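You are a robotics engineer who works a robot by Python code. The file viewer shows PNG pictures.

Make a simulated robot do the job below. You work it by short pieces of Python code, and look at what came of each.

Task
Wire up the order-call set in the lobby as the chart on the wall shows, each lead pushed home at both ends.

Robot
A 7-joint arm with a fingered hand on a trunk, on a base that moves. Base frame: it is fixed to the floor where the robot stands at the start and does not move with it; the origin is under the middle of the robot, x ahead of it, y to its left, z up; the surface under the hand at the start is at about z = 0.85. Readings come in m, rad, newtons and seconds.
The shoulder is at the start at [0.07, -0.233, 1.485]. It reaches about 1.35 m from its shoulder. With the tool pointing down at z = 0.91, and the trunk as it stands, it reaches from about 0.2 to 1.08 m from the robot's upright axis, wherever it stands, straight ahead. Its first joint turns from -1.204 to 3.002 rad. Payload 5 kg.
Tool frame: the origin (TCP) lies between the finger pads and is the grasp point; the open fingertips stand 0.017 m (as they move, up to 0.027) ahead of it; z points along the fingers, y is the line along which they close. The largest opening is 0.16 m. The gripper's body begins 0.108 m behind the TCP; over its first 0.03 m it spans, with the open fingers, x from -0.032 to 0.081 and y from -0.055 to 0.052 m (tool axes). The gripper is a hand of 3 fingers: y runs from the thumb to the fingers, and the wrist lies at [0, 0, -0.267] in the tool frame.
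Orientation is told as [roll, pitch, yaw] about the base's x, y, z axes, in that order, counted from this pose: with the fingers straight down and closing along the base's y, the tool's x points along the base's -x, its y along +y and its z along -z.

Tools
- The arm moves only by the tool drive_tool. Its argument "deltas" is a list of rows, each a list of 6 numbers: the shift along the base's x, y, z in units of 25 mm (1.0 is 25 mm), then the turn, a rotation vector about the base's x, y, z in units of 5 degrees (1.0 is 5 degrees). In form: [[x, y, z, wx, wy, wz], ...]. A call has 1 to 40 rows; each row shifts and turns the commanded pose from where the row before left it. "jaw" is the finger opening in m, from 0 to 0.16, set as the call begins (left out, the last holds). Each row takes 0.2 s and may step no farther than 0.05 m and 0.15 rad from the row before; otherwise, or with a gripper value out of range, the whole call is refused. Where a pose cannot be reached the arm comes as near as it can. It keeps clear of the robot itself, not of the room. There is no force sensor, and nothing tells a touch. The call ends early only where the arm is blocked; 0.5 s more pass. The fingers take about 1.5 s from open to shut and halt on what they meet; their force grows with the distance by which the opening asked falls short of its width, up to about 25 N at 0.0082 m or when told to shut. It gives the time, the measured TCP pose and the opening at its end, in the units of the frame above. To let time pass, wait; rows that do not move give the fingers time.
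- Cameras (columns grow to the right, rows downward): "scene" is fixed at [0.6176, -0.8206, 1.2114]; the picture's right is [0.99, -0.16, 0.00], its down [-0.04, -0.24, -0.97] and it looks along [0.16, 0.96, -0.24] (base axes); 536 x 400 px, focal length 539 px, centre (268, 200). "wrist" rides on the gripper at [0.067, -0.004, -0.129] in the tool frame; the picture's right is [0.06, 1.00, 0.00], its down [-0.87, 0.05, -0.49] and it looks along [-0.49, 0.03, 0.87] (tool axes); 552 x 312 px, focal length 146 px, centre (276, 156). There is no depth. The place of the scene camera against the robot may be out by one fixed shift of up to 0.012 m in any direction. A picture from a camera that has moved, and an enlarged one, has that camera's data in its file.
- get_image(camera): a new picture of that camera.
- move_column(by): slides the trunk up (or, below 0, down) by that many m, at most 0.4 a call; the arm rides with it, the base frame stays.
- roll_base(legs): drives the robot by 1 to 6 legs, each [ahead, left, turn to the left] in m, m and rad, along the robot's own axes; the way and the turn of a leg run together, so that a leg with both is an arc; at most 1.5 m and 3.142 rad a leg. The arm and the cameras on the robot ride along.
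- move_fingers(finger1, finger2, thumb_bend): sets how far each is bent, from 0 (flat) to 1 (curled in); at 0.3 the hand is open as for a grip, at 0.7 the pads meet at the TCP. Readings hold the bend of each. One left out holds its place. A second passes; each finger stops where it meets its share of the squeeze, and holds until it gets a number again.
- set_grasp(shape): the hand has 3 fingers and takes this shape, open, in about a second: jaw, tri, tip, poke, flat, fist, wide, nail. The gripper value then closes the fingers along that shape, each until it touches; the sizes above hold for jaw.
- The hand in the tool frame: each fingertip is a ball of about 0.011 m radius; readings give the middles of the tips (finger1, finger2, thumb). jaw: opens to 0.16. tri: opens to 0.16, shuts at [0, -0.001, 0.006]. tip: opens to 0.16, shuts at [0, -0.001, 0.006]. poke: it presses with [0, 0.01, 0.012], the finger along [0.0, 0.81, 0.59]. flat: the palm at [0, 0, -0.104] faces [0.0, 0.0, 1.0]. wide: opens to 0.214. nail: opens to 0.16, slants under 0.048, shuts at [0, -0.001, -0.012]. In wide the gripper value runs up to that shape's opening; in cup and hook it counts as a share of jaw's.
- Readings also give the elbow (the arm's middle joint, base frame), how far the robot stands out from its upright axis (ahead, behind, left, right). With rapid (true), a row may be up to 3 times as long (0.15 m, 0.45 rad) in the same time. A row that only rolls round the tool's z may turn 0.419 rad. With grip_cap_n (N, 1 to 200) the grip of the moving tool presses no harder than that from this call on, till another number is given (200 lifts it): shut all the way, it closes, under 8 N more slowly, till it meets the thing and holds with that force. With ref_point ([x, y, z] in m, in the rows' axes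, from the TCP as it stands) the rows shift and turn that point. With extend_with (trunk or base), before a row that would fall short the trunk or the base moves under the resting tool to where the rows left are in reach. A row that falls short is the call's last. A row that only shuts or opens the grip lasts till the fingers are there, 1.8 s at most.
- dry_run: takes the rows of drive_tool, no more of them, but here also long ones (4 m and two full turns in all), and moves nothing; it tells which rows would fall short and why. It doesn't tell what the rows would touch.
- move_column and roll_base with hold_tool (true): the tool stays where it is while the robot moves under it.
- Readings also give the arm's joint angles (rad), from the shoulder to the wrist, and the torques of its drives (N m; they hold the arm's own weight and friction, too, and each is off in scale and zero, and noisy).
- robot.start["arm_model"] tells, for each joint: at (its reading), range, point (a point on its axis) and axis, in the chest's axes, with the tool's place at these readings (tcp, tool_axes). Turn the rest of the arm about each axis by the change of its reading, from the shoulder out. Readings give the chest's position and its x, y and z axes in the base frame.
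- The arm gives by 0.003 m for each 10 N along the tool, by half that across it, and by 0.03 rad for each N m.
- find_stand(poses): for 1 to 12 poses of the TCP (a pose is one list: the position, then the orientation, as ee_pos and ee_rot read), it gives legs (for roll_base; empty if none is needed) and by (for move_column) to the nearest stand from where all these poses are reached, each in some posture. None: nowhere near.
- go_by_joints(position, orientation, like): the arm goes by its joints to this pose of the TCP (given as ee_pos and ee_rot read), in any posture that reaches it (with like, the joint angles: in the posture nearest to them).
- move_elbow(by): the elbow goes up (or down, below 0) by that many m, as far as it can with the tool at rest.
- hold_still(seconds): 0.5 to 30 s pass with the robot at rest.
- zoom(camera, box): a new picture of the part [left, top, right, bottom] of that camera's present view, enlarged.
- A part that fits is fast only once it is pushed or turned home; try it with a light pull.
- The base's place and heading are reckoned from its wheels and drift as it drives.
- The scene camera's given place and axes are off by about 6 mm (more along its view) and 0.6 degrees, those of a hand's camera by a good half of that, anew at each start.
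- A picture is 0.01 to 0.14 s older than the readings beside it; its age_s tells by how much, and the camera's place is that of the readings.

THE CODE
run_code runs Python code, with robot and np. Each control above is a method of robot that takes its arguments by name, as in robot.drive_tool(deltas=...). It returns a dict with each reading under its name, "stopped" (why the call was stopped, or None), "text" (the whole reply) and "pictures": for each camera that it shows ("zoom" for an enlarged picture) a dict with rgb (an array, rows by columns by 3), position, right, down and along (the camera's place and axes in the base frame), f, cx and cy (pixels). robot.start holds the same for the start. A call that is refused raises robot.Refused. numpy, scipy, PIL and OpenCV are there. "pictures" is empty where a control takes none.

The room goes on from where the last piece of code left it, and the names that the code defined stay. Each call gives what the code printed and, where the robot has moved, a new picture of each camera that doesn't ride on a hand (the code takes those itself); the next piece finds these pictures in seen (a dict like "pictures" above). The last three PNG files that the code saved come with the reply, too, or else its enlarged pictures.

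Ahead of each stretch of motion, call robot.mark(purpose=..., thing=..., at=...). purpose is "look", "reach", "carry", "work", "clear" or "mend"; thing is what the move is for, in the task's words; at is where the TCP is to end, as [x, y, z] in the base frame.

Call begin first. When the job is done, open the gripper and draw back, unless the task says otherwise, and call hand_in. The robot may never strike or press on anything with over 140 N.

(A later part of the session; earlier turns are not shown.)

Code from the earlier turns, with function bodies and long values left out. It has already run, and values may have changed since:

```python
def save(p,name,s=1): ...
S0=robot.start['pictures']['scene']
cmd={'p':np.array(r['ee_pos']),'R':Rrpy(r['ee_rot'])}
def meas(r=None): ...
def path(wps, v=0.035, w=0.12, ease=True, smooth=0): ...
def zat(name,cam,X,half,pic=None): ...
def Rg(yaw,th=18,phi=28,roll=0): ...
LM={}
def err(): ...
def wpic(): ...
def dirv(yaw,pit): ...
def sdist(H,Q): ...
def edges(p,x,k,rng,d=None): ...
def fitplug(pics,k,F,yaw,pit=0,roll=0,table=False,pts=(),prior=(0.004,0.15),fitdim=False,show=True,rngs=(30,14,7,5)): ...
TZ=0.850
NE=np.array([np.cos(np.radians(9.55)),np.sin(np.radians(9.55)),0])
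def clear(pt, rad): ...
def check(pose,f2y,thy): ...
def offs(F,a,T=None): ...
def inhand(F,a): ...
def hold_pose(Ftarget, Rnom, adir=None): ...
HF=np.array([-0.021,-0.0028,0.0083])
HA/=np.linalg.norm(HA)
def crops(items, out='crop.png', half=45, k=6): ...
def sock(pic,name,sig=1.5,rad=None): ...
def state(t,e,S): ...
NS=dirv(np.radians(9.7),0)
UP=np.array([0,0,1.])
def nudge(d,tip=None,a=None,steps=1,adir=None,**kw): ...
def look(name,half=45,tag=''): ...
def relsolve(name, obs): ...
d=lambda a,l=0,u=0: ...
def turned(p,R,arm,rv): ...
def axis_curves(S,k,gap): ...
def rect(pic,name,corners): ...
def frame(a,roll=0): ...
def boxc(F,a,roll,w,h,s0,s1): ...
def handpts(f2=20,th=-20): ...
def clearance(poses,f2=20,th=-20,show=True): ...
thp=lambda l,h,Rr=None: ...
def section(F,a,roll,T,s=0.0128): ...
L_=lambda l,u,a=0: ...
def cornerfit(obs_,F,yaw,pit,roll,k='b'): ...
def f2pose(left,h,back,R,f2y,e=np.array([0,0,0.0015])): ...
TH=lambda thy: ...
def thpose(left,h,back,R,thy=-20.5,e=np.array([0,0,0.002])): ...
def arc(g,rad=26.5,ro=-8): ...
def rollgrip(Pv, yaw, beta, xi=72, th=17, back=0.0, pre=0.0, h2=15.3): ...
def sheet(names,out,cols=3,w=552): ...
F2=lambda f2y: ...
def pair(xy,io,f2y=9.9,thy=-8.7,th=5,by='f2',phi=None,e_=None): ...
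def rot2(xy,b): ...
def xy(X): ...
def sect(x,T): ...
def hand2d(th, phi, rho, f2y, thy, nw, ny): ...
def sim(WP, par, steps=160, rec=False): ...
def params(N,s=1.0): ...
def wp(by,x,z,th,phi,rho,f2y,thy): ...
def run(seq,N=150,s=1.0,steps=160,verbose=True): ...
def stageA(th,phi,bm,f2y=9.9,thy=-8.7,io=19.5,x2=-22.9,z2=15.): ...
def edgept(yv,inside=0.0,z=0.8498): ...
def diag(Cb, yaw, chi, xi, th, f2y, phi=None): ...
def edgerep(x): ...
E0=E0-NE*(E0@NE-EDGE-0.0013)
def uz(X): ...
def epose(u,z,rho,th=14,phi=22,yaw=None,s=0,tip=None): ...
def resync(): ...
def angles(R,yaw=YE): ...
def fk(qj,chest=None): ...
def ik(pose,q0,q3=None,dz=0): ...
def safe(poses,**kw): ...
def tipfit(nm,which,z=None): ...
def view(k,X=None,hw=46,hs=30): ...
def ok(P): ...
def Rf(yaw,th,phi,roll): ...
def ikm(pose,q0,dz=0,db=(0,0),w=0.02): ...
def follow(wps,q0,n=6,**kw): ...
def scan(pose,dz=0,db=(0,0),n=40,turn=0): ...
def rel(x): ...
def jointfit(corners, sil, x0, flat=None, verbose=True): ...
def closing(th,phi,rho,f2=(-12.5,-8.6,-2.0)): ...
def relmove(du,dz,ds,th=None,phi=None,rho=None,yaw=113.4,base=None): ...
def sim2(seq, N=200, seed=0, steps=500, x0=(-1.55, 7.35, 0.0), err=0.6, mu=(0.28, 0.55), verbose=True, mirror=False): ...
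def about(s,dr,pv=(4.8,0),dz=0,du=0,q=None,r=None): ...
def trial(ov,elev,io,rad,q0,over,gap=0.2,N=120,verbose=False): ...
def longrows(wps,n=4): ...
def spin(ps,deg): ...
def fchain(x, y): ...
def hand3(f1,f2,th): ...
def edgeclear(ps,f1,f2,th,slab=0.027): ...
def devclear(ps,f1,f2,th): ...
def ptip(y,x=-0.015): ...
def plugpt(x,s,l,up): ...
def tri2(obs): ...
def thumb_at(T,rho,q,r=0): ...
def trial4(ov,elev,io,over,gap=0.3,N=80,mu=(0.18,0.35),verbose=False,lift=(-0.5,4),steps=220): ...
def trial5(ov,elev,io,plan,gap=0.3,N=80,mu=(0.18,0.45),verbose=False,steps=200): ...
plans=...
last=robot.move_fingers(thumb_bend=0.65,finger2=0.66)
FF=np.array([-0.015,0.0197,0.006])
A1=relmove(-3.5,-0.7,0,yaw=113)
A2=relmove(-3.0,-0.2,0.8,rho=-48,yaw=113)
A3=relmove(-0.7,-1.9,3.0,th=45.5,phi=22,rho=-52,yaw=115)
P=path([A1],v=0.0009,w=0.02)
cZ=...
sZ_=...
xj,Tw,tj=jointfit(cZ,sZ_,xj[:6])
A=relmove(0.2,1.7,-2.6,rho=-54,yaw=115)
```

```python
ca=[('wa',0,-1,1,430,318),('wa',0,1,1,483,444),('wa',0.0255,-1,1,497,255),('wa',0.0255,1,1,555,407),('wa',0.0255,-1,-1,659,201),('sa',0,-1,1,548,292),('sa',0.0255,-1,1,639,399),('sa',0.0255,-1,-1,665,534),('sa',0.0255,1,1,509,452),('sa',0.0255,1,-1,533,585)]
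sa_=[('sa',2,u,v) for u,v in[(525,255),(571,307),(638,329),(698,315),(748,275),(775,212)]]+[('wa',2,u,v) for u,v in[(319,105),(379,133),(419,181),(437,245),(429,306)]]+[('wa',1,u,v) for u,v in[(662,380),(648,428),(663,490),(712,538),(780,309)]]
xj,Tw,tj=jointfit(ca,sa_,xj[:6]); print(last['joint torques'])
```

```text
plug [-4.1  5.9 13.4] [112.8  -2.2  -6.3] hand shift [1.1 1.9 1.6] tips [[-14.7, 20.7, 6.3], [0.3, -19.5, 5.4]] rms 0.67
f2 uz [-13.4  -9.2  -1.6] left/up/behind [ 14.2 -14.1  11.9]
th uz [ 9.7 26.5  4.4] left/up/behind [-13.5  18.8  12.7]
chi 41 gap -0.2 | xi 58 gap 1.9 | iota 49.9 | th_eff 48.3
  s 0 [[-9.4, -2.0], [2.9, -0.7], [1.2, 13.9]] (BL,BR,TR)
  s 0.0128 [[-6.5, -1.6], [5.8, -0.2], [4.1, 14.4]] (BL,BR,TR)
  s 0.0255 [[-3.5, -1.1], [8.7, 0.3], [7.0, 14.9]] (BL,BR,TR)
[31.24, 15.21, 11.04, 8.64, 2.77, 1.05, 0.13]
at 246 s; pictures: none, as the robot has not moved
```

```python
def trial6(pre,plan,N=100,mu=(0.18,0.45),verbose=False):
    f=np.array([-1.4-14.2*np.cos(np.radians(6.3))+14.1*np.sin(np.radians(6.3)),7.22-14.1*np.cos(np.radians(6.3))-14.2*np.sin(np.radians(6.3))]); io=56.2+0.5; q=3.7
    seq=[[*f,-io,q,0]]; f=f+pre[:2]; io-=pre[2]; seq+=[[*f,-io,q,0]]+[[f[0]+du,f[1]+dz,-io+dr,q+1.9+o,r_] for du,dz,dr,o,r_ in plan]
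    g_,io_,m_=sim4(seq,q0=12,N=N,x0=(-1.4,7.22,np.radians(6.3)),steps=200,verbose=verbose,mu=mu,err=0.3)
    return '%.2f(%s) lowmu %.2f'%(g_.mean(),int(np.median(io_[g_])) if g_.any() else '-',g_[m_<0.28].mean())
print(trial6((0,0,0),plans['two'],verbose=True))
for pre in[(0,0,0),(0,0,2.5),(0.8,-0.5,0),(0.8,-0.5,2.5),(1.2,0,2),(0,1,2)]: print(pre,[trial6(pre,plans[k]) for k in('two','once')])
```

```text
1 tip [-6, -6, -6, -6, -6] iota [49, 50, 51, 52, 53] chi [39, 40, 41, 42, 43] Nf 0.0 Nt 0.0 Nc 0.0 held 0.00 good 0.00 f2 [-14.   -8.4] th [ 9.5 28. ]
2 tip [-5, -5, -4, -4, -4] iota [49, 50, 51, 51, 52] chi [40, 41, 42, 43, 45] Nf 5.3 Nt 9.1 Nc 4.3 held 1.00 good 0.69 f2 [-14.1  -7.8] th [ 8.2 24.1]
3 tip [-4, -4, -3, 8, 10] iota [50, 51, 52, 64, 66] chi [41, 43, 44, 54, 57] Nf 6.6 Nt 6.3 Nc 0.0 held 0.95 good 0.82 f2 [-14.3  -5.8] th [ 8.  25.8]
4 tip [-4, -3, -3, 9, 12] iota [49, 50, 51, 64, 67] chi [41, 42, 45, 55, 59] Nf 15.4 Nt 16.2 Nc 1.8 held 1.00 good 0.70 f2 [-14.5  -6.1] th [ 6.5 22.8]
5 tip [-3, -3, -2, 27, 33] iota [49, 50, 51, 82, 87] chi [-12, 42, 44, 73, 79] Nf 16.1 Nt 15.1 Nc 0.0 held 0.88 good 0.68 f2 [-16.6   2.7] th [ 4.4 31. ]
0.88(51) lowmu 0.61
(0, 0, 0) ['0.88(51) lowmu 0.61', '0.91(51) lowmu 0.71']
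(0, 0, 2.5) ['0.88(47) lowmu 0.61', '0.68(48) lowmu 0.32']
(0.8, -0.5, 0) ['0.99(49) lowmu 0.97', '0.93(50) lowmu 0.77']
(0.8, -0.5, 2.5) ['0.76(47) lowmu 0.55', '0.41(47) lowmu 0.03']
(1.2, 0, 2) ['0.73(44) lowmu 0.29', '0.43(45) lowmu 0.10']
(0, 1, 2) ['0.77(49) lowmu 0.26', '0.79(49) lowmu 0.32']
at 246 s; pictures: none, as the robot has not moved
```

```python
for pre in[(1.0,-0.3,0),(1.0,-0.3,-2),(1.0,-0.3,-4),(1.4,-0.8,-2),(1.4,-0.8,-4),(1.4,0,-1),(0.6,0.3,-1.5),(1.4,-1.2,-6)]: print(pre,[trial6(pre,plans[k],N=80) for k in('two','once')])
Rn=Rg(115,45.5,22,-57); print({k:float(v) for k,v in edgeclear((Tw[0]+NE*0.0012-Rn@FF,Rn),91,20,-19).items() if v<12})
```

```text
(1.0, -0.3, 0) ['0.97(48) lowmu 0.93', '0.95(49) lowmu 0.89']
(1.0, -0.3, -2) ['0.91(51) lowmu 0.75', '0.99(78) lowmu 0.96']
(1.0, -0.3, -4) ['0.88(84) lowmu 0.64', '0.84(83) lowmu 0.57']
(1.4, -0.8, -2) ['1.00(51) lowmu 1.00', '0.97(52) lowmu 0.96']
(1.4, -0.8, -4) ['0.97(84) lowmu 0.93', '1.00(83) lowmu 1.00']
(1.4, 0, -1) ['0.86(48) lowmu 0.61', '0.95(49) lowmu 0.89']
(0.6, 0.3, -1.5) ['0.85(82) lowmu 0.57', '0.85(82) lowmu 0.61']
(1.4, -1.2, -6) ['1.00(86) lowmu 1.00', '0.99(84) lowmu 0.96']
{'f1c': 9.3, 'f2a': 1.8, 'f2b': 10.5, 'f2N': 0.9}
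at 246 s; pictures: none, as the robot has not moved
```

```python
A=relmove(1.3,-1.0,0,th=48,phi=22,rho=-59,yaw=115)
print({k:float(v) for k,v in edgeclear((Tw[0]+NE*0.0013-UP*0.001-A[1]@FF,A[1]),91,20,-19).items() if v<14})
robot.mark(purpose='reach',thing='blue lead, first plug',at=[float(v) for v in A[0]])
safe(path([A],v=0.0007,w=0.018))
view('b',E0+UP*0.008,44,36); print(last['joint torques'])
```

```text
{'f1b': 13.6, 'f1c': 5.7, 'f2a': 1.7, 'f2b': 9.2, 'f2N': 1.0, 'palm': 11.8}
err mm [-1.4 -2.1 -0.1] deg [ 0.63 -0.14 -0.55]
f2 [-11.3  -9.6  -4.1] th [ 9.1 31.   1.8] [ 60.3624  36.4621 -47.5067] [ 1.08  1.09 -2.14  1.88  0.26  0.41 -2.3 ]
[29.41, 15.66, 11.43, 7.78, 2.62, 0.95, 0.18]
at 248 s; pictures: scene, wb.png, sb.png
```

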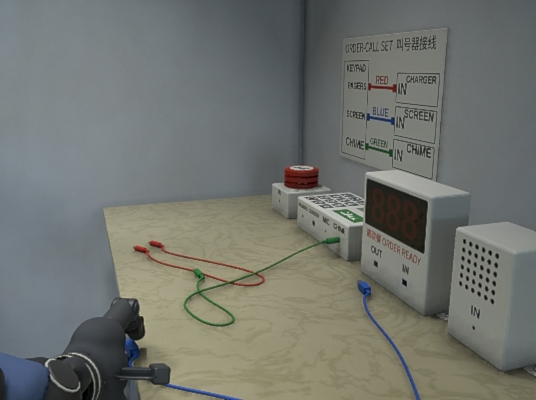

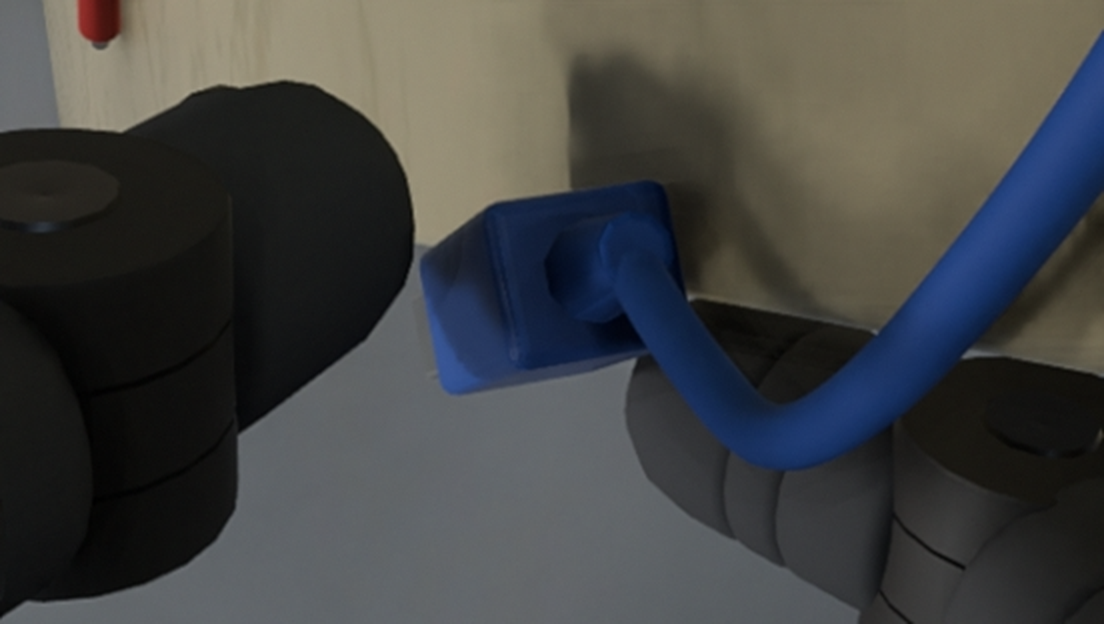

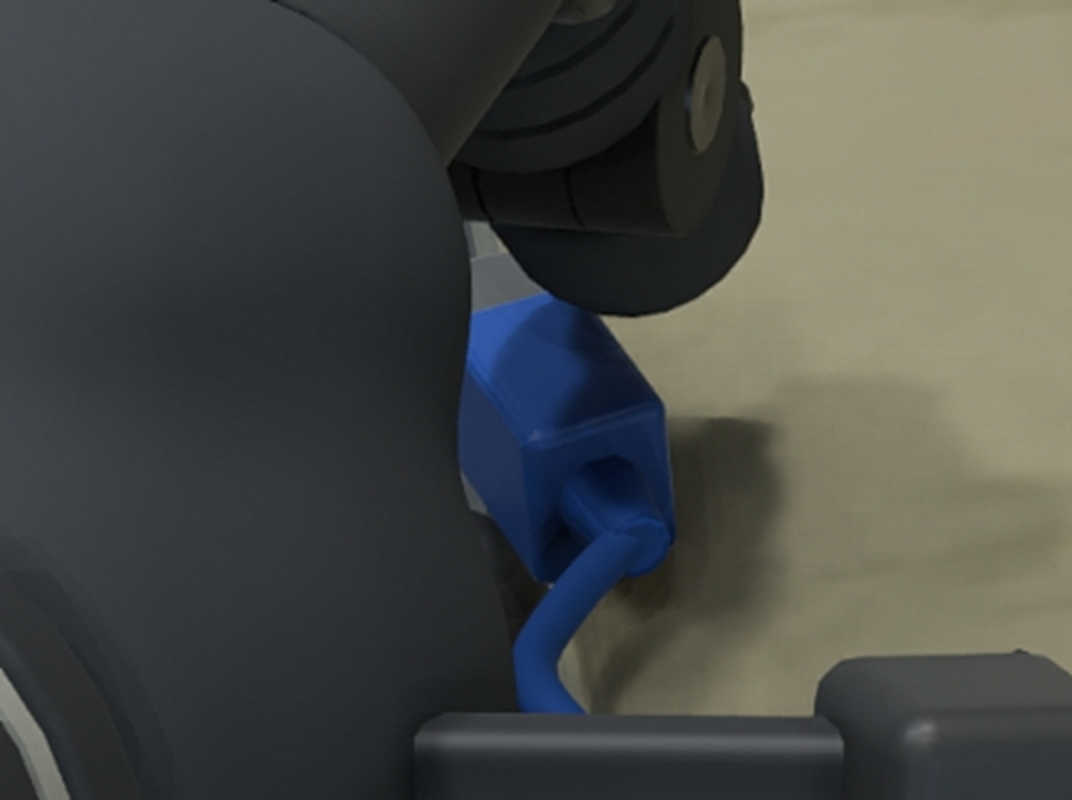

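```python
cb=[('wb',0,-1,1,420,261),('wb',0,1,1,450,394),('wb',0.0255,-1,1,486,207),('wb',0.0255,1,1,517,366),('wb',0.0255,-1,-1,659,182),('sb',0.0255,-1,1,662,402),('sb',0.0255,-1,-1,675,538),('sb',0.0255,1,1,531,441),('sb',0.0255,1,-1,541,580)]
sb_=[('sb',2,u,v) for u,v in[(515,250),(560,297),(628,317),(686,304),(736,264),(763,200)]]+[('wb',2,u,v) for u,v in[(296,82),(356,110),(396,158),(414,222),(406,283)]]+[('wb',1,u,v) for u,v in[(638,362),(626,412),(641,472),(690,518)]]
xj,Tw,tj=jointfit(cb,sb_,xj[:6])
def trial7(plan,N=100,mu=(0.18,0.45),verbose=False,pre=(0,0,0)):
    a_=dirv(xj[3],xj[4]); n,u=frame(a_,xj[5]); g=lambda t:np.array([-(t-xj[:3])@n,(t-xj[:3])@u])*1000; s_=-(Tw[0]-xj[:3])@a_
    b=-xj[5]; Rb=np.array([[np.cos(b),-np.sin(b)],[np.sin(b),np.cos(b)]]); cu=uz(xj[:3]-a_*s_)[0]; c=np.array([cu,(7.35+cu*np.sin(b))/np.cos(b) if b>0 else 7.35])
    f=c+Rb@g(Tw[0]); v=Rb@(g(Tw[1])-g(Tw[0])); d=np.linalg.norm(v); q=44.2-np.sqrt(d*d-14.8**2); io=np.degrees(np.arctan2(v[1],v[0])+0.265*(q-5.4)/d)
    seq=[[*f,-io,q,0]]; f=f+pre[:2]; io-=pre[2]; seq+=[[*f,-io,q,0]]+[[f[0]+du,f[1]+dz,-io+dr,q+o,r_] for du,dz,dr,o,r_ in plan]
    g_,io_,m_=sim4(seq,q0=q+10,N=N,x0=(*c,b),steps=200,verbose=verbose,mu=mu,err=0.3)
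    return '%.2f(%s) lowmu %.2f'%(g_.mean(),int(np.median(io_[g_])) if g_.any() else '-',g_[m_<0.28].mean())
two=[(0,0,0,6,0),(0,3,0,6,0),(0,3,0,11,0),(-2,12,0,11,0)]; once=[(0,0,0,11,0),(0,4,0,11,0),(-2,12,0,11,0)]
print(trial7(two,verbose=True)); print(trial7(once),trial7(two,pre=(0,0,3)),trial7(once,pre=(0,0,3)))
```

```text
plug [-2.6  6.9 12.9] [112.5  -0.8  -1.6] hand shift [-0.8  1.   1.1] tips [[-14.8, 19.9, 6.3], [0.4, -20.4, 5.5]] rms 0.56
f2 uz [-11.7  -8.7  -2.8] left/up/behind [ 12.8 -15.5  13.1]
th uz [ 8.5 28.9  2.3] left/up/behind [-9.1 21.6 13.2]
chi 51 gap -0.1 | xi 79 gap 2.9 | iota 59.4 | th_eff 50.4
  s 0 [[-8.6, -0.6], [3.8, -0.2], [3.3, 14.5]] (BL,BR,TR)
  s 0.0128 [[-5.7, -0.4], [6.6, -0.1], [6.2, 14.6]] (BL,BR,TR)
  s 0.0255 [[-2.9, -0.2], [9.5, 0.1], [9.0, 14.8]] (BL,BR,TR)
1 tip [-2, -2, -1, -1, -1] iota [58, 59, 60, 60, 62] chi [50, 51, 52, 53, 54] Nf 0.0 Nt 0.0 Nc 0.0 held 0.00 good 0.00 f2 [-12.1  -8.5] th [ 8.8 29.2]
2 tip [0, 0, 1, 1, 3] iota [57, 58, 59, 61, 62] chi [51, 53, 54, 55, 57] Nf 3.4 Nt 7.0 Nc 4.0 held 1.00 good 1.00 f2 [-12.   -7.9] th [ 7.9 24.9]
3 tip [8, 10, 11, 12, 13] iota [67, 68, 70, 71, 72] chi [60, 62, 64, 66, 68] Nf 1.1 Nt 1.0 Nc 0.2 held 0.58 good 0.58 f2 [-12.2  -5.6] th [ 7.5 26.5]
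4 tip [8, 11, 12, 13, 14] iota [65, 67, 69, 70, 71] chi [56, 62, 65, 67, 69] Nf 7.8 Nt 13.2 Nc 5.8 held 1.00 good 1.00 f2 [-12.1  -4.9] th [ 6.9 24.2]
5 tip [0, 26, 28, 31, 35] iota [57, 83, 85, 86, 90] chi [-16, 79, 81, 84, 88] Nf 7.9 Nt 7.4 Nc 0.0 held 0.92 good 0.92 f2 [-14.4   2.9] th [ 4.5 31.4]
0.92(84) lowmu 0.74
0.96(84) lowmu 0.87 1.00(85) lowmu 1.00 1.00(84) lowmu 1.00
at 248 s; pictures: none, as the robot has not moved
```

```python
A=relmove(0,0.1,0,rho=-56.3,yaw=115)
robot.mark(purpose='reach',thing='blue lead, first plug',at=[float(v) for v in A[0]])
safe(path([A],v=0.0007,w=0.018))
last=robot.move_fingers(thumb_bend=0.718); print(err()*1000,last['fingertips'],last['bend'])
view('c',E0+UP*0.008,44,36)
```

```text
err mm [-2.  -1.6  0.3] deg [ 0.63 -0.2  -0.77]
[-1.9429  1.1656  3.9895] [[0.0151, 0.09, 0.0056], [-0.0151, 0.0219, 0.0066], [0.0, -0.0107, 0.0042]] [0.3, 0.64, 0.7]
f2 [-11.2  -5.4  -0.6] th [10.8 34.2  5.6] [ 60.0522  37.1482 -44.5249] [ 1.1   1.1  -2.14  1.89  0.21  0.4  -2.26]
at 251 s; pictures: scene, wc.png, sc.png
```

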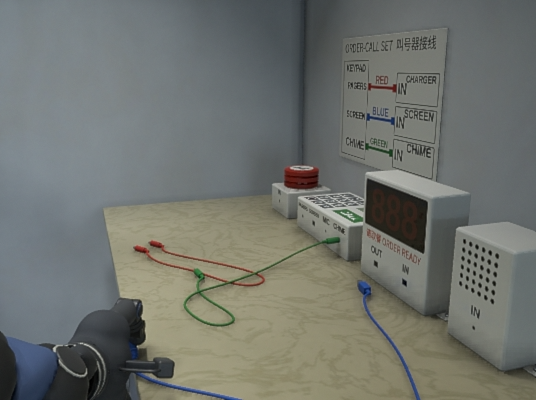

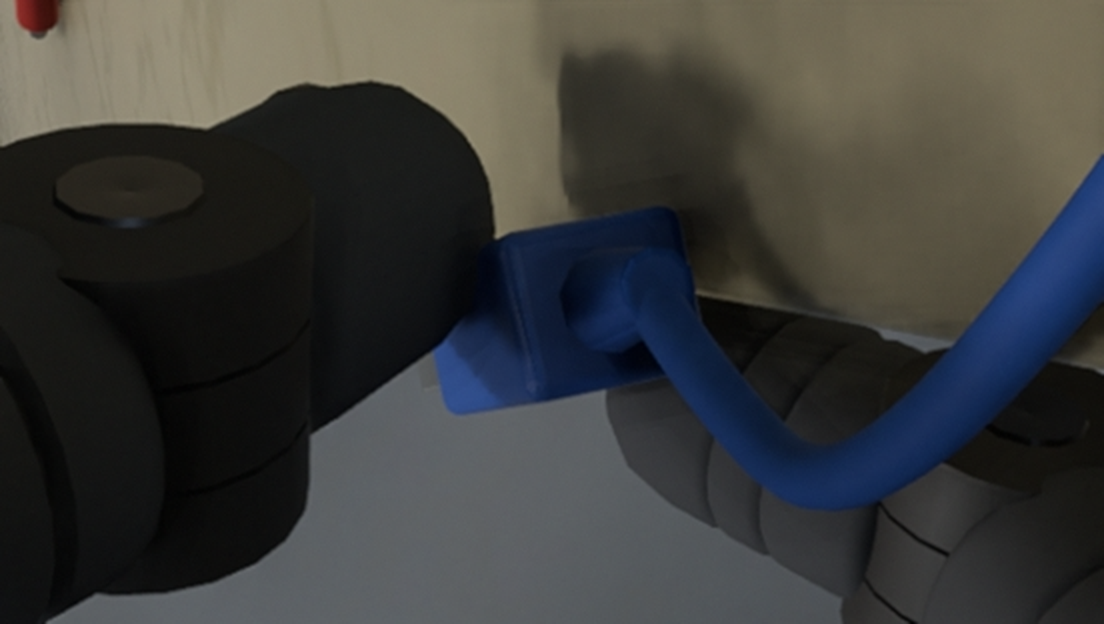

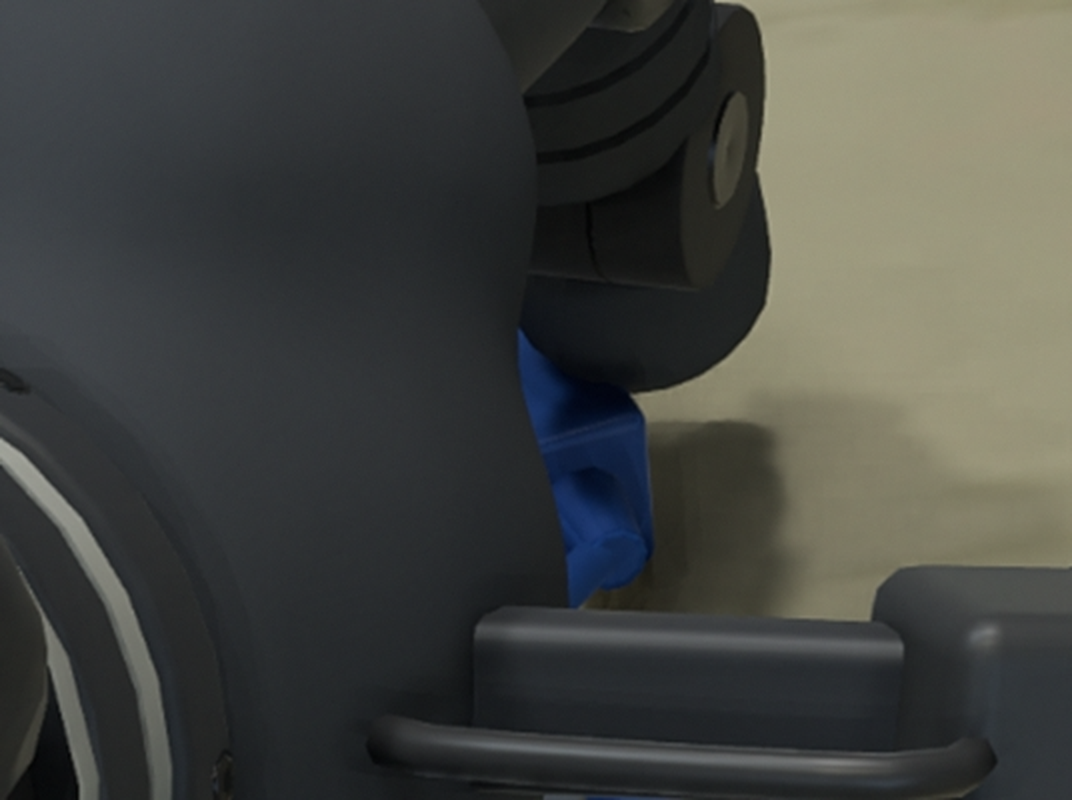

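```python
cc=[('wc',0,1,1,451,414),('wc',0.0255,-1,1,500,238),('wc',0.0255,1,1,532,398),('wc',0.0255,-1,-1,675,207),('sc',0.0255,-1,1,644,415),('sc',0.0255,-1,-1,653,551)]
sc_=[('sc',2,u,v) for u,v in[(535,345),(575,377),(635,392),(693,378),(743,338),(770,275)]]+[('wc',2,u,v) for u,v in[(375,82),(435,110),(475,158),(494,222),(485,283)]]+[('wc',1,u,v) for u,v in[(606,400),(622,460),(672,506)]]
xj,Tw,tj=jointfit(cc,sc_,xj[:6],flat=(0.0128,-1))
A=relmove(-0.3,5,0,yaw=115)
robot.mark(purpose='carry',thing='blue lead, first plug',at=[float(v) for v in A[0]])
safe(path([A],v=0.0005,w=0.018)); print(last['fingertips'],last['bend'])
view('d',E0+UP*0.010,44,36)
```

```text
plug [-4.1  7.1 11.2] [111.4  -0.9   0.1] hand shift [-0.5  0.2  1.4] tips [[-14.5, 23.0, 6.9], [1.2, -9.4, 4.6]] rms 0.61
f2 uz [-11.5  -7.5  -0.8] left/up/behind [  9.7 -14.7  10. ]
th uz [ 8.5 22.5  0.8] left/up/behind [-10.2  15.2  13. ]
chi 66 gap -2.4 | xi 64 gap -2.9 | iota 56.4 | th_eff 51.4
  s 0 [[-10.3, -0.3], [2.1, -0.3], [2.1, 14.4]] (BL,BR,TR)
  s 0.0128 [[-7.7, -0.0], [4.7, -0.1], [4.7, 14.6]] (BL,BR,TR)
  s 0.0255 [[-5.1, 0.2], [7.3, 0.1], [7.3, 14.8]] (BL,BR,TR)
err mm [-1.  -0.2  2.1] deg [ 0.7  -0.39 -0.38]
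[[0.0151, 0.09, 0.0056], [-0.0153, 0.0244, 0.0091], [0.0, -0.0092, 0.0043]] [0.3, 0.63, 0.7]
f2 [-10.9  -2.3  -2.2] th [11.2 37.3  4.2] [ 60.0352  37.6951 -44.0881] [ 1.1   1.1  -2.14  1.9   0.21  0.39 -2.27]
at 254 s; pictures: scene, wd.png, sd.png
```

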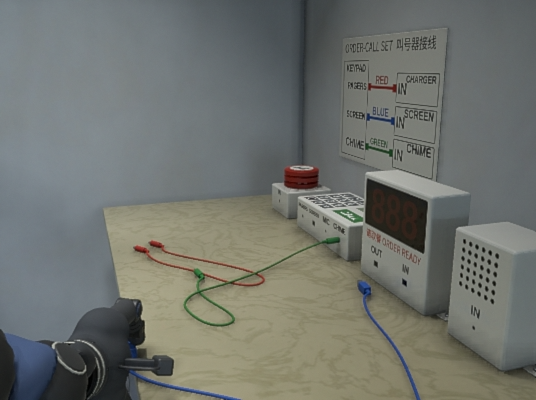

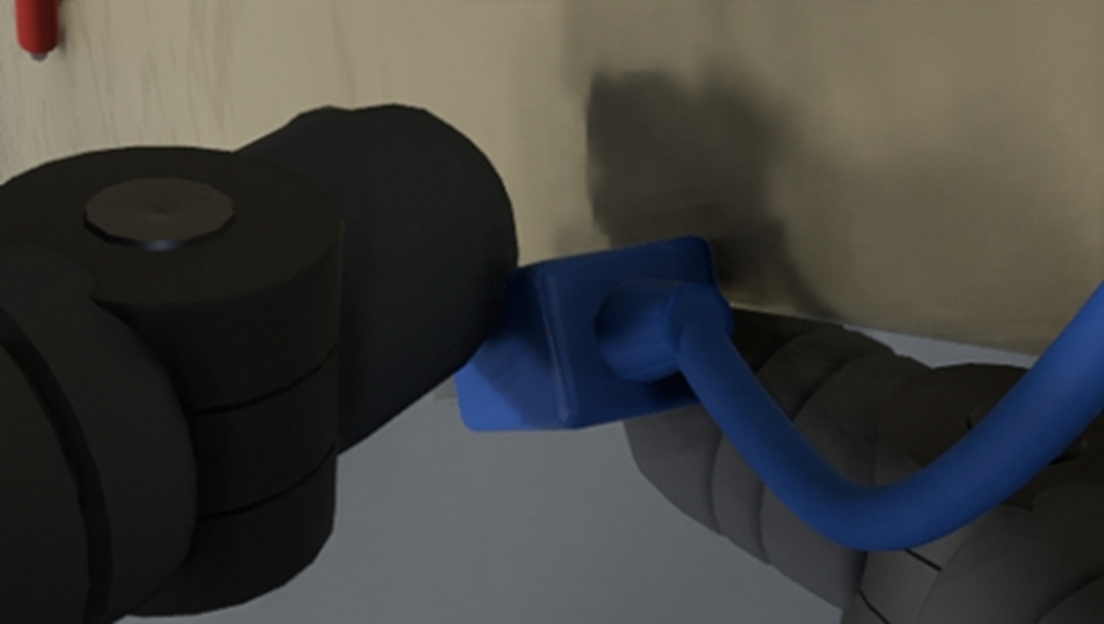

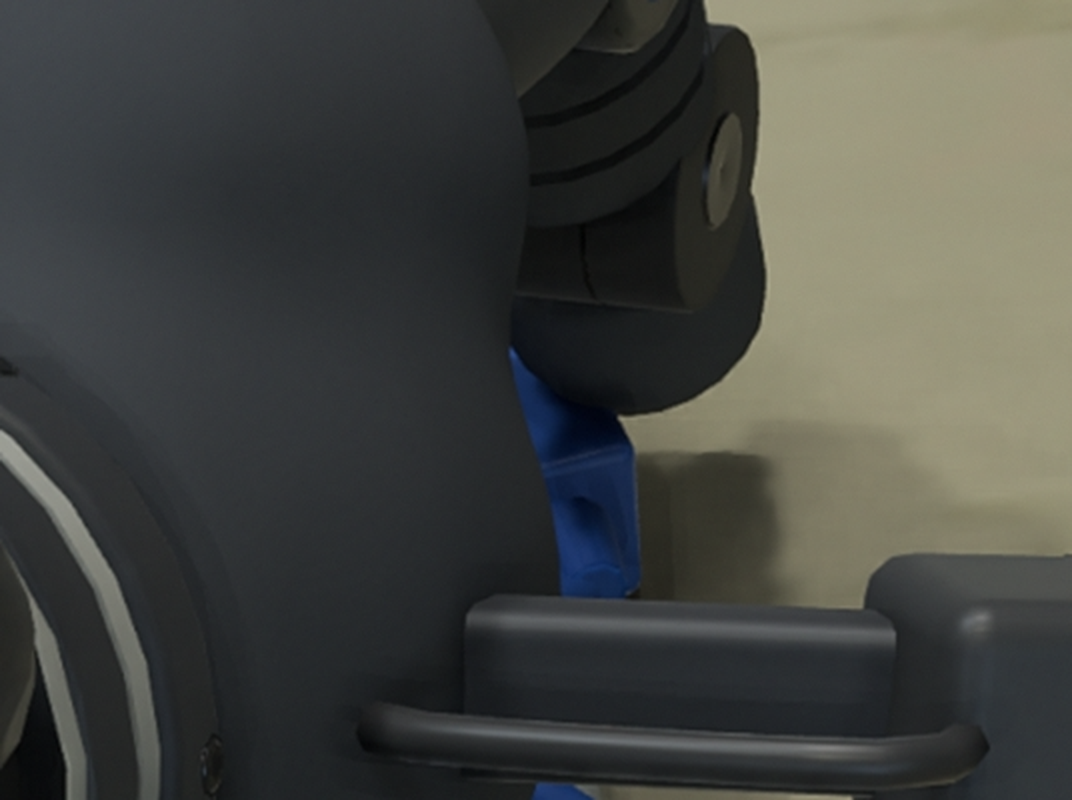

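```python
cd=[('wd',0,1,1,467,431),('wd',0.0255,-1,1,538,264),('wd',0.0255,1,1,567,425),('wd',0.0255,-1,-1,704,237),('sd',0.0255,-1,1,632,446),('sd',0.0255,-1,-1,640,587)]
sd_=[('sd',2,u,v) for u,v in[(520,360),(565,398),(630,414),(688,400),(738,360),(765,297)]]+[('wd',2,u,v) for u,v in[(398,104),(458,132),(498,180),(517,244),(508,305)]]+[('wd',1,u,v) for u,v in[(625,428),(641,475),(685,518)]]
xj,Tw,tj=jointfit(cd,sd_,xj[:6]); print(last['joint torques'])
```

```text
plug [-4.6  7.9 10. ] [109.1   1.1   0.3] hand shift [0.5 0.6 1. ] tips [[-15.7, 25.0, 7.7], [-0.4, -7.0, 3.9]] rms 0.54
f2 uz [-11.4  -6.8  -1.5] left/up/behind [  8.5 -14.6  10.5]
th uz [ 7.7 23.4 -1.1] left/up/behind [-10.2  15.7  12.8]
chi 73 gap -3.0 | xi 65 gap -2.4 | iota 58.3 | th_eff 52.2
  s 0 [[-10.9, 0.6], [1.6, 0.5], [1.7, 15.2]] (BL,BR,TR)
  s 0.0128 [[-8.8, 0.4], [3.7, 0.3], [3.8, 15.0]] (BL,BR,TR)
  s 0.0255 [[-6.7, 0.1], [5.8, 0.1], [5.9, 14.8]] (BL,BR,TR)
[25.97, 17.74, 9.05, 5.65, 1.4, -0.02, 0.26]
at 254 s; pictures: none, as the robot has not moved
```

```python
A=relmove(-2.0,7,0,yaw=115)
robot.mark(purpose='carry',thing='blue lead, first plug',at=[float(v) for v in A[0]])
safe(path([A],v=0.0006,w=0.018)); print(last['fingertips'],last['bend'])
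view('e',E0+UP*0.015-NE*0.003,44,36)
```

```text
err mm [-0.6 -1.1 -0.4] deg [ 0.58 -0.18 -0.48]
[[0.0151, 0.09, 0.0056], [-0.015, 0.0181, 0.0067], [0.0001, -0.0109, 0.0051]] [0.3, 0.66, 0.7]
f2 [-12.6   2.3  -3.2] th [ 9.6 41.7  3.3] [ 59.8997  37.671  -43.8831] [ 1.11  1.11 -2.14  1.92  0.2   0.39 -2.27]
at 257 s; pictures: scene, we.png, se.png
```

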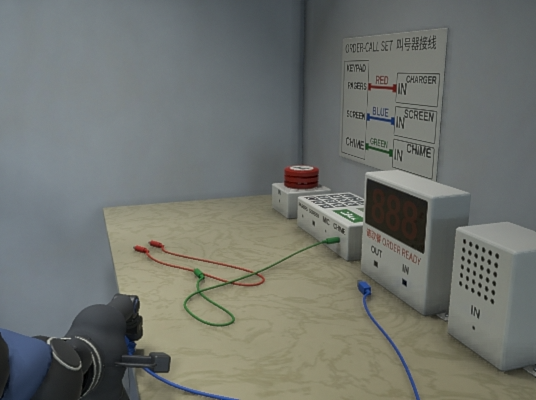

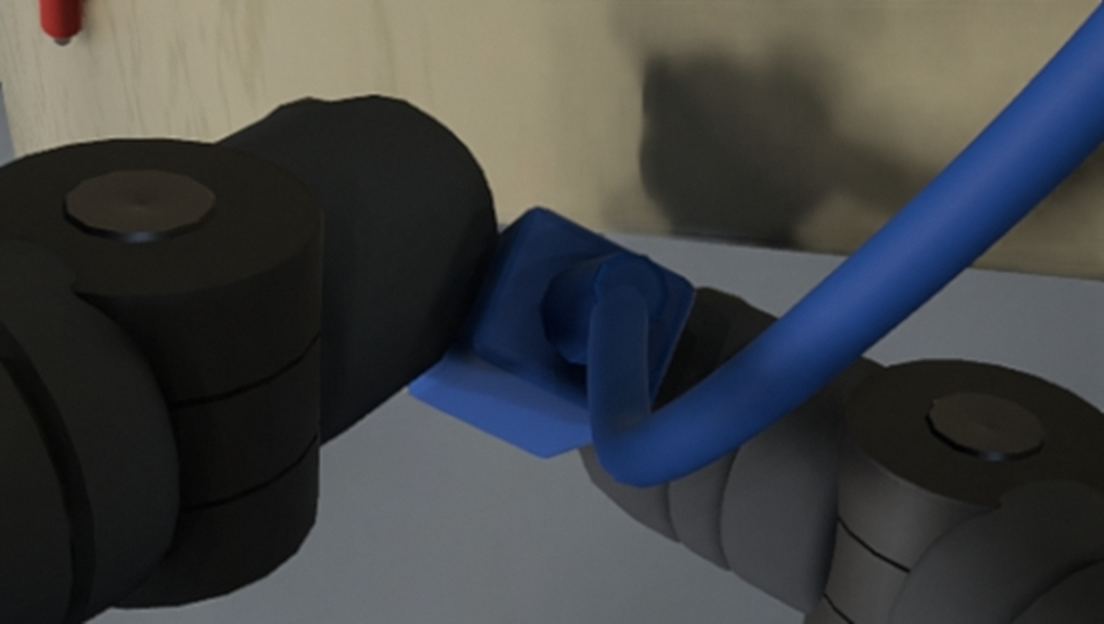

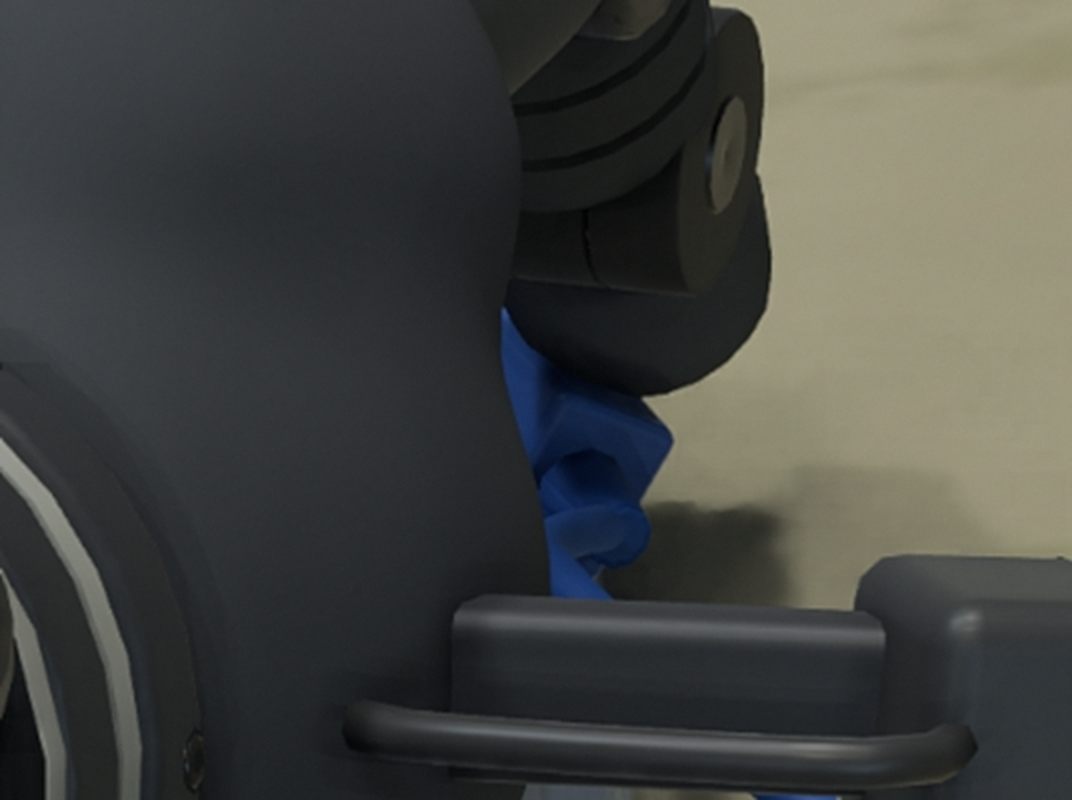

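```python
ce=[('we',0,1,1,409,390),('we',0,1,-1,546,457),('we',0.0255,-1,1,538,207),('we',0.0255,1,1,467,347),('we',0.0255,-1,-1,694,292),('se',0.0255,-1,1,674,440),('se',0.0255,1,1,563,394)]
se_=[('se',2,u,v) for u,v in[(520,335),(560,372),(640,395),(695,381),(745,340),(771,277)]]+[('we',2,u,v) for u,v in[(378,96),(438,124),(478,172),(497,232)]]+[('we',1,u,v) for u,v in[(582,450),(600,490),(645,525),(705,287)]]
x0=xj[:6].copy(); x0[2]+=0.008; x0[5]=np.radians(35)
xj,Tw,tj=jointfit(ce,se_,x0)
def sethand(xj):
    global HF,HA,HU
    p,R=meas(); a=dirv(xj[3],xj[4]); n,u=frame(a,xj[5]); HF=R.T@(xj[:3]-xj[6:9]-p); HA=R.T@a; HU=R.T@u; print('HF',np.round(HF*1000,1),'HA',np.round(HA,3),'HU',np.round(HU,3))
sethand(xj)
```

```text
plug [-9.  15.4  9.4] [114.4  -2.6  38.5] hand shift [-0.2  0.5  1. ] tips [[-15.9, 19.9, 5.0], [-1.2, -9.3, 4.2]] rms 0.72
f2 uz [-13.9   3.5  -3.2] left/up/behind [ -1.5 -14.7  10.4]
th uz [ 5.3 29.9 -0.8] left/up/behind [-0.2 17.8 14.2]
chi 137 gap 0.3 | xi 121 gap 0.6 | iota 92.4 | th_eff 49.7
  s 0 [[-18.2, 13.6], [-8.5, 5.8], [0.2, 17.2]] (BL,BR,TR)
  s 0.0128 [[-15.0, 14.2], [-5.3, 6.3], [3.4, 17.8]] (BL,BR,TR)
  s 0.0255 [[-11.7, 14.8], [-2.0, 6.9], [6.7, 18.4]] (BL,BR,TR)
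HF [-17.3   3.9  13.3] HA [-0.615 -0.201  0.763] HU [ 0.41  -0.907  0.091]
at 257 s; pictures: none, as the robot has not moved
```

```python
PCN=np.array([-0.0078,0.0045,0.0048])   # middle of the pinch
def pinpts(ps,HF_=None,HA_=None,HU_=None):
    F,a,u=ps[0]+ps[1]@HF,ps[1]@HA,ps[1]@HU; n=np.cross(u,a)
    return np.array([F+a*0.0125+n*i*0.004+u*j*0.006 for i in(-1,1) for j in(-1,1)])
spot=LM['SCREEN']-NS*0.085; spot[2]=TZ
def at(X,R): return (np.array(X)-R@PCN,R)
c0=cmd['p']+cmd['R']@PCN
W=[at(c0-NE*0.014+UP*0.010,Rg(114,44,23,-50)),at(c0-NE*0.02+UP*0.05,Rg(108,30,25,-25)),at([0.60,-0.10,0.99],Rg(80,18,26.7,-5)),at([0.72,0.12,1.0],Rg(40,10,26.7,0)),at(spot+UP*0.07-NS*0.01,Rg(12,4,26.7,0)),at(spot+UP*0.032,Rg(9.7,2,26.7,0))]
P=path(W[:2],v=0.012,w=0.1,smooth=0.5); 
print([min(edgeclear(q,90,19,-11).items(),key=lambda t:t[1],default=None) for q in P])
P=path(W,v=0.025,w=0.11,smooth=1.0); print(len(P),ok(P))
print([ (lambda d:(d[0],float(d[1])) if d else None)(min(edgeclear(q,90,19,-11).items(),key=lambda t:t[1],default=None)) for q in P[:10]])
print(devclear(P[-1],90,19,-11),'pin height',np.round((pinpts(P[-1])[:,2]-TZ)*1000,1))
for th_,h in((2,21),(2,18),(-12,18)): print(th_,h,devclear(at(spot+UP*h/1000,Rg(9.7,th_,26.7,0)),90,19,-11),np.round((pinpts(at(spot+UP*h/1000,Rg(9.7,th_,26.7,0)))[:,2]-TZ)*1000,1))
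print(ok(longrows(W+[at(spot+UP*0.018,Rg(9.7,-14,26.7,0))])))
```

```text
[('f2N', np.float64(4.1)), ('f2N', np.float64(11.4)), ('f2N', np.float64(19.7)), ('f1a', np.float64(24.6)), None, None, None, None, None]
33 OK
[('f2N', 5.0), ('f2N', 12.5), ('f2N', 22.0), ('f1a', 28.1), None, None, None, None, None, None]
{'top': (15.6, 'f2N')} pin height [12.4 11.4 17.8 16.7]
2 21 {'top': (4.6, 'f2N')} [1.4 0.4 6.8 5.7]
2 18 {'top': (1.6, 'f2N')} [-1.6 -2.6  3.8  2.7]
-12 18 {'keypad': (37.3, 'th2'), 'top': (1.0, 'f2N')} [-4.4 -5.6 -0.7 -1.8]
OK
at 257 s; pictures: scene
```

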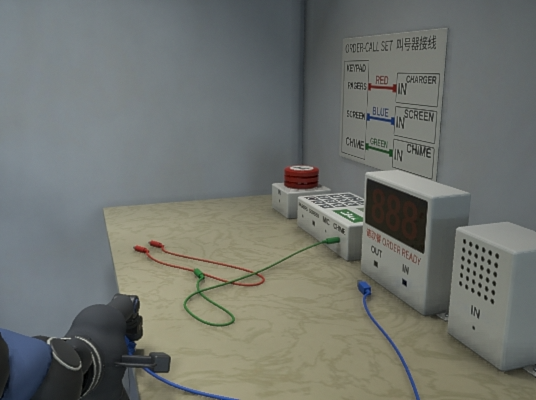

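```python
robot.mark(purpose='carry',thing='blue lead, first plug',at=[float(v) for v in W[4][0]])
safe(path(W[:5],v=0.022,w=0.10,smooth=1.0)); print(last['fingertips'],last['joint angles'])
pw=wpic(); save(pw,'w.png',2); p,R=meas(); zat('wf','wrist',p+R@PCN,44,pw)
ps=robot.get_image(camera='scene')['pictures']['scene']; save(ps,'s.png',2)
```

```text
err mm [-2.  -0.7 -0.1] deg [-0.75 -0.13 -0.24]
[[0.0151, 0.09, 0.0056], [-0.0149, 0.0171, 0.0065], [0.0, -0.0118, 0.0048]] [1.473, -0.134, -1.876, 1.131, -1.244, -0.038, 0.614]
at 265 s; pictures: scene, w.png, wf.png, s.png
```

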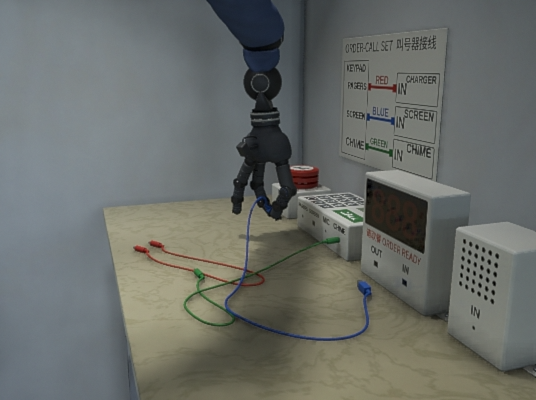

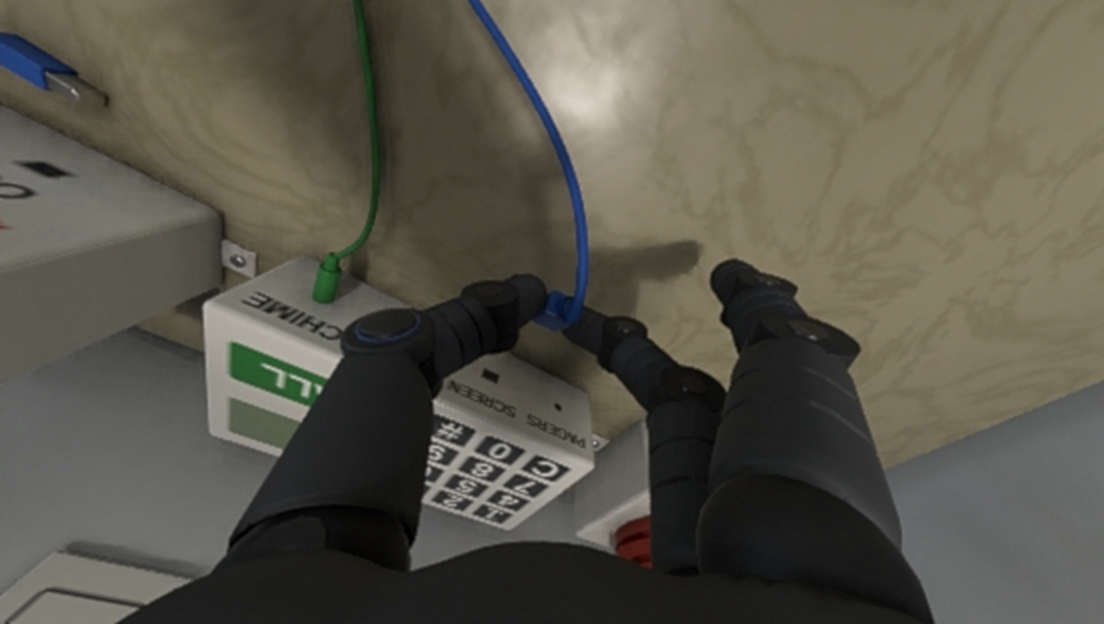

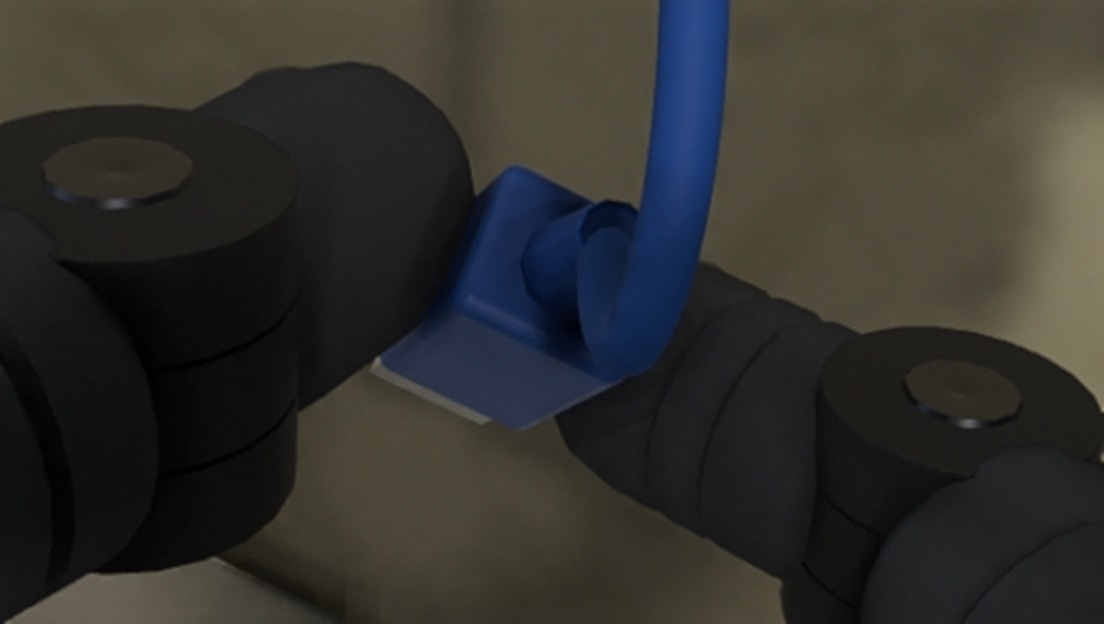

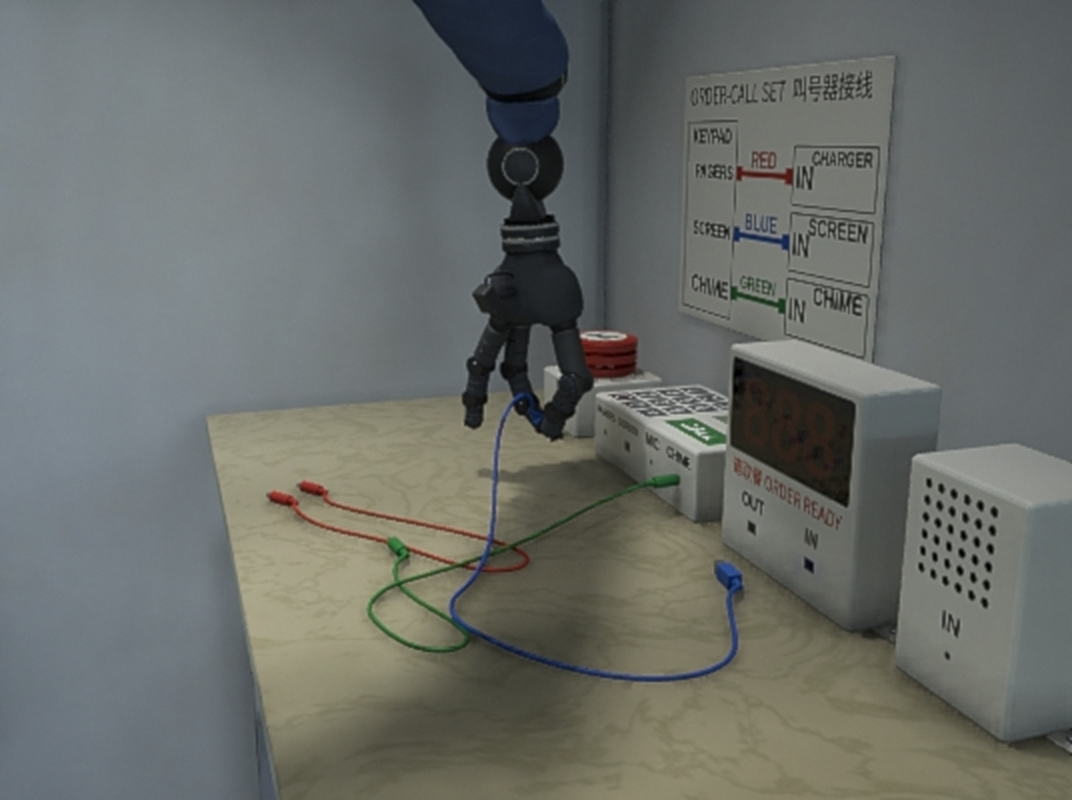

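```python
A=at(spot+UP*0.026+NS*0.004,Rg(9.7,2,26.7,1.5))
robot.mark(purpose='carry',thing='blue lead, first plug',at=[float(v) for v in A[0]])
safe(path([A],v=0.012,w=0.1))
p,R=meas(); X=p+R@PCN; pw=wpic(); zat('wg','wrist',X,44,pw); zat('sg','scene',X,26,S0); print(X,(pinpts((p,R))[:,2]-TZ)*1000)
```

```text
err mm [-1.8 -1.5 -0.1] deg [-1.11 -0.11  0.1 ]
[0.8184 0.2655 0.8757] [ 6.2161  5.0589 11.5411 10.3838]
at 266 s; pictures: scene, wg.png, sg.png
```

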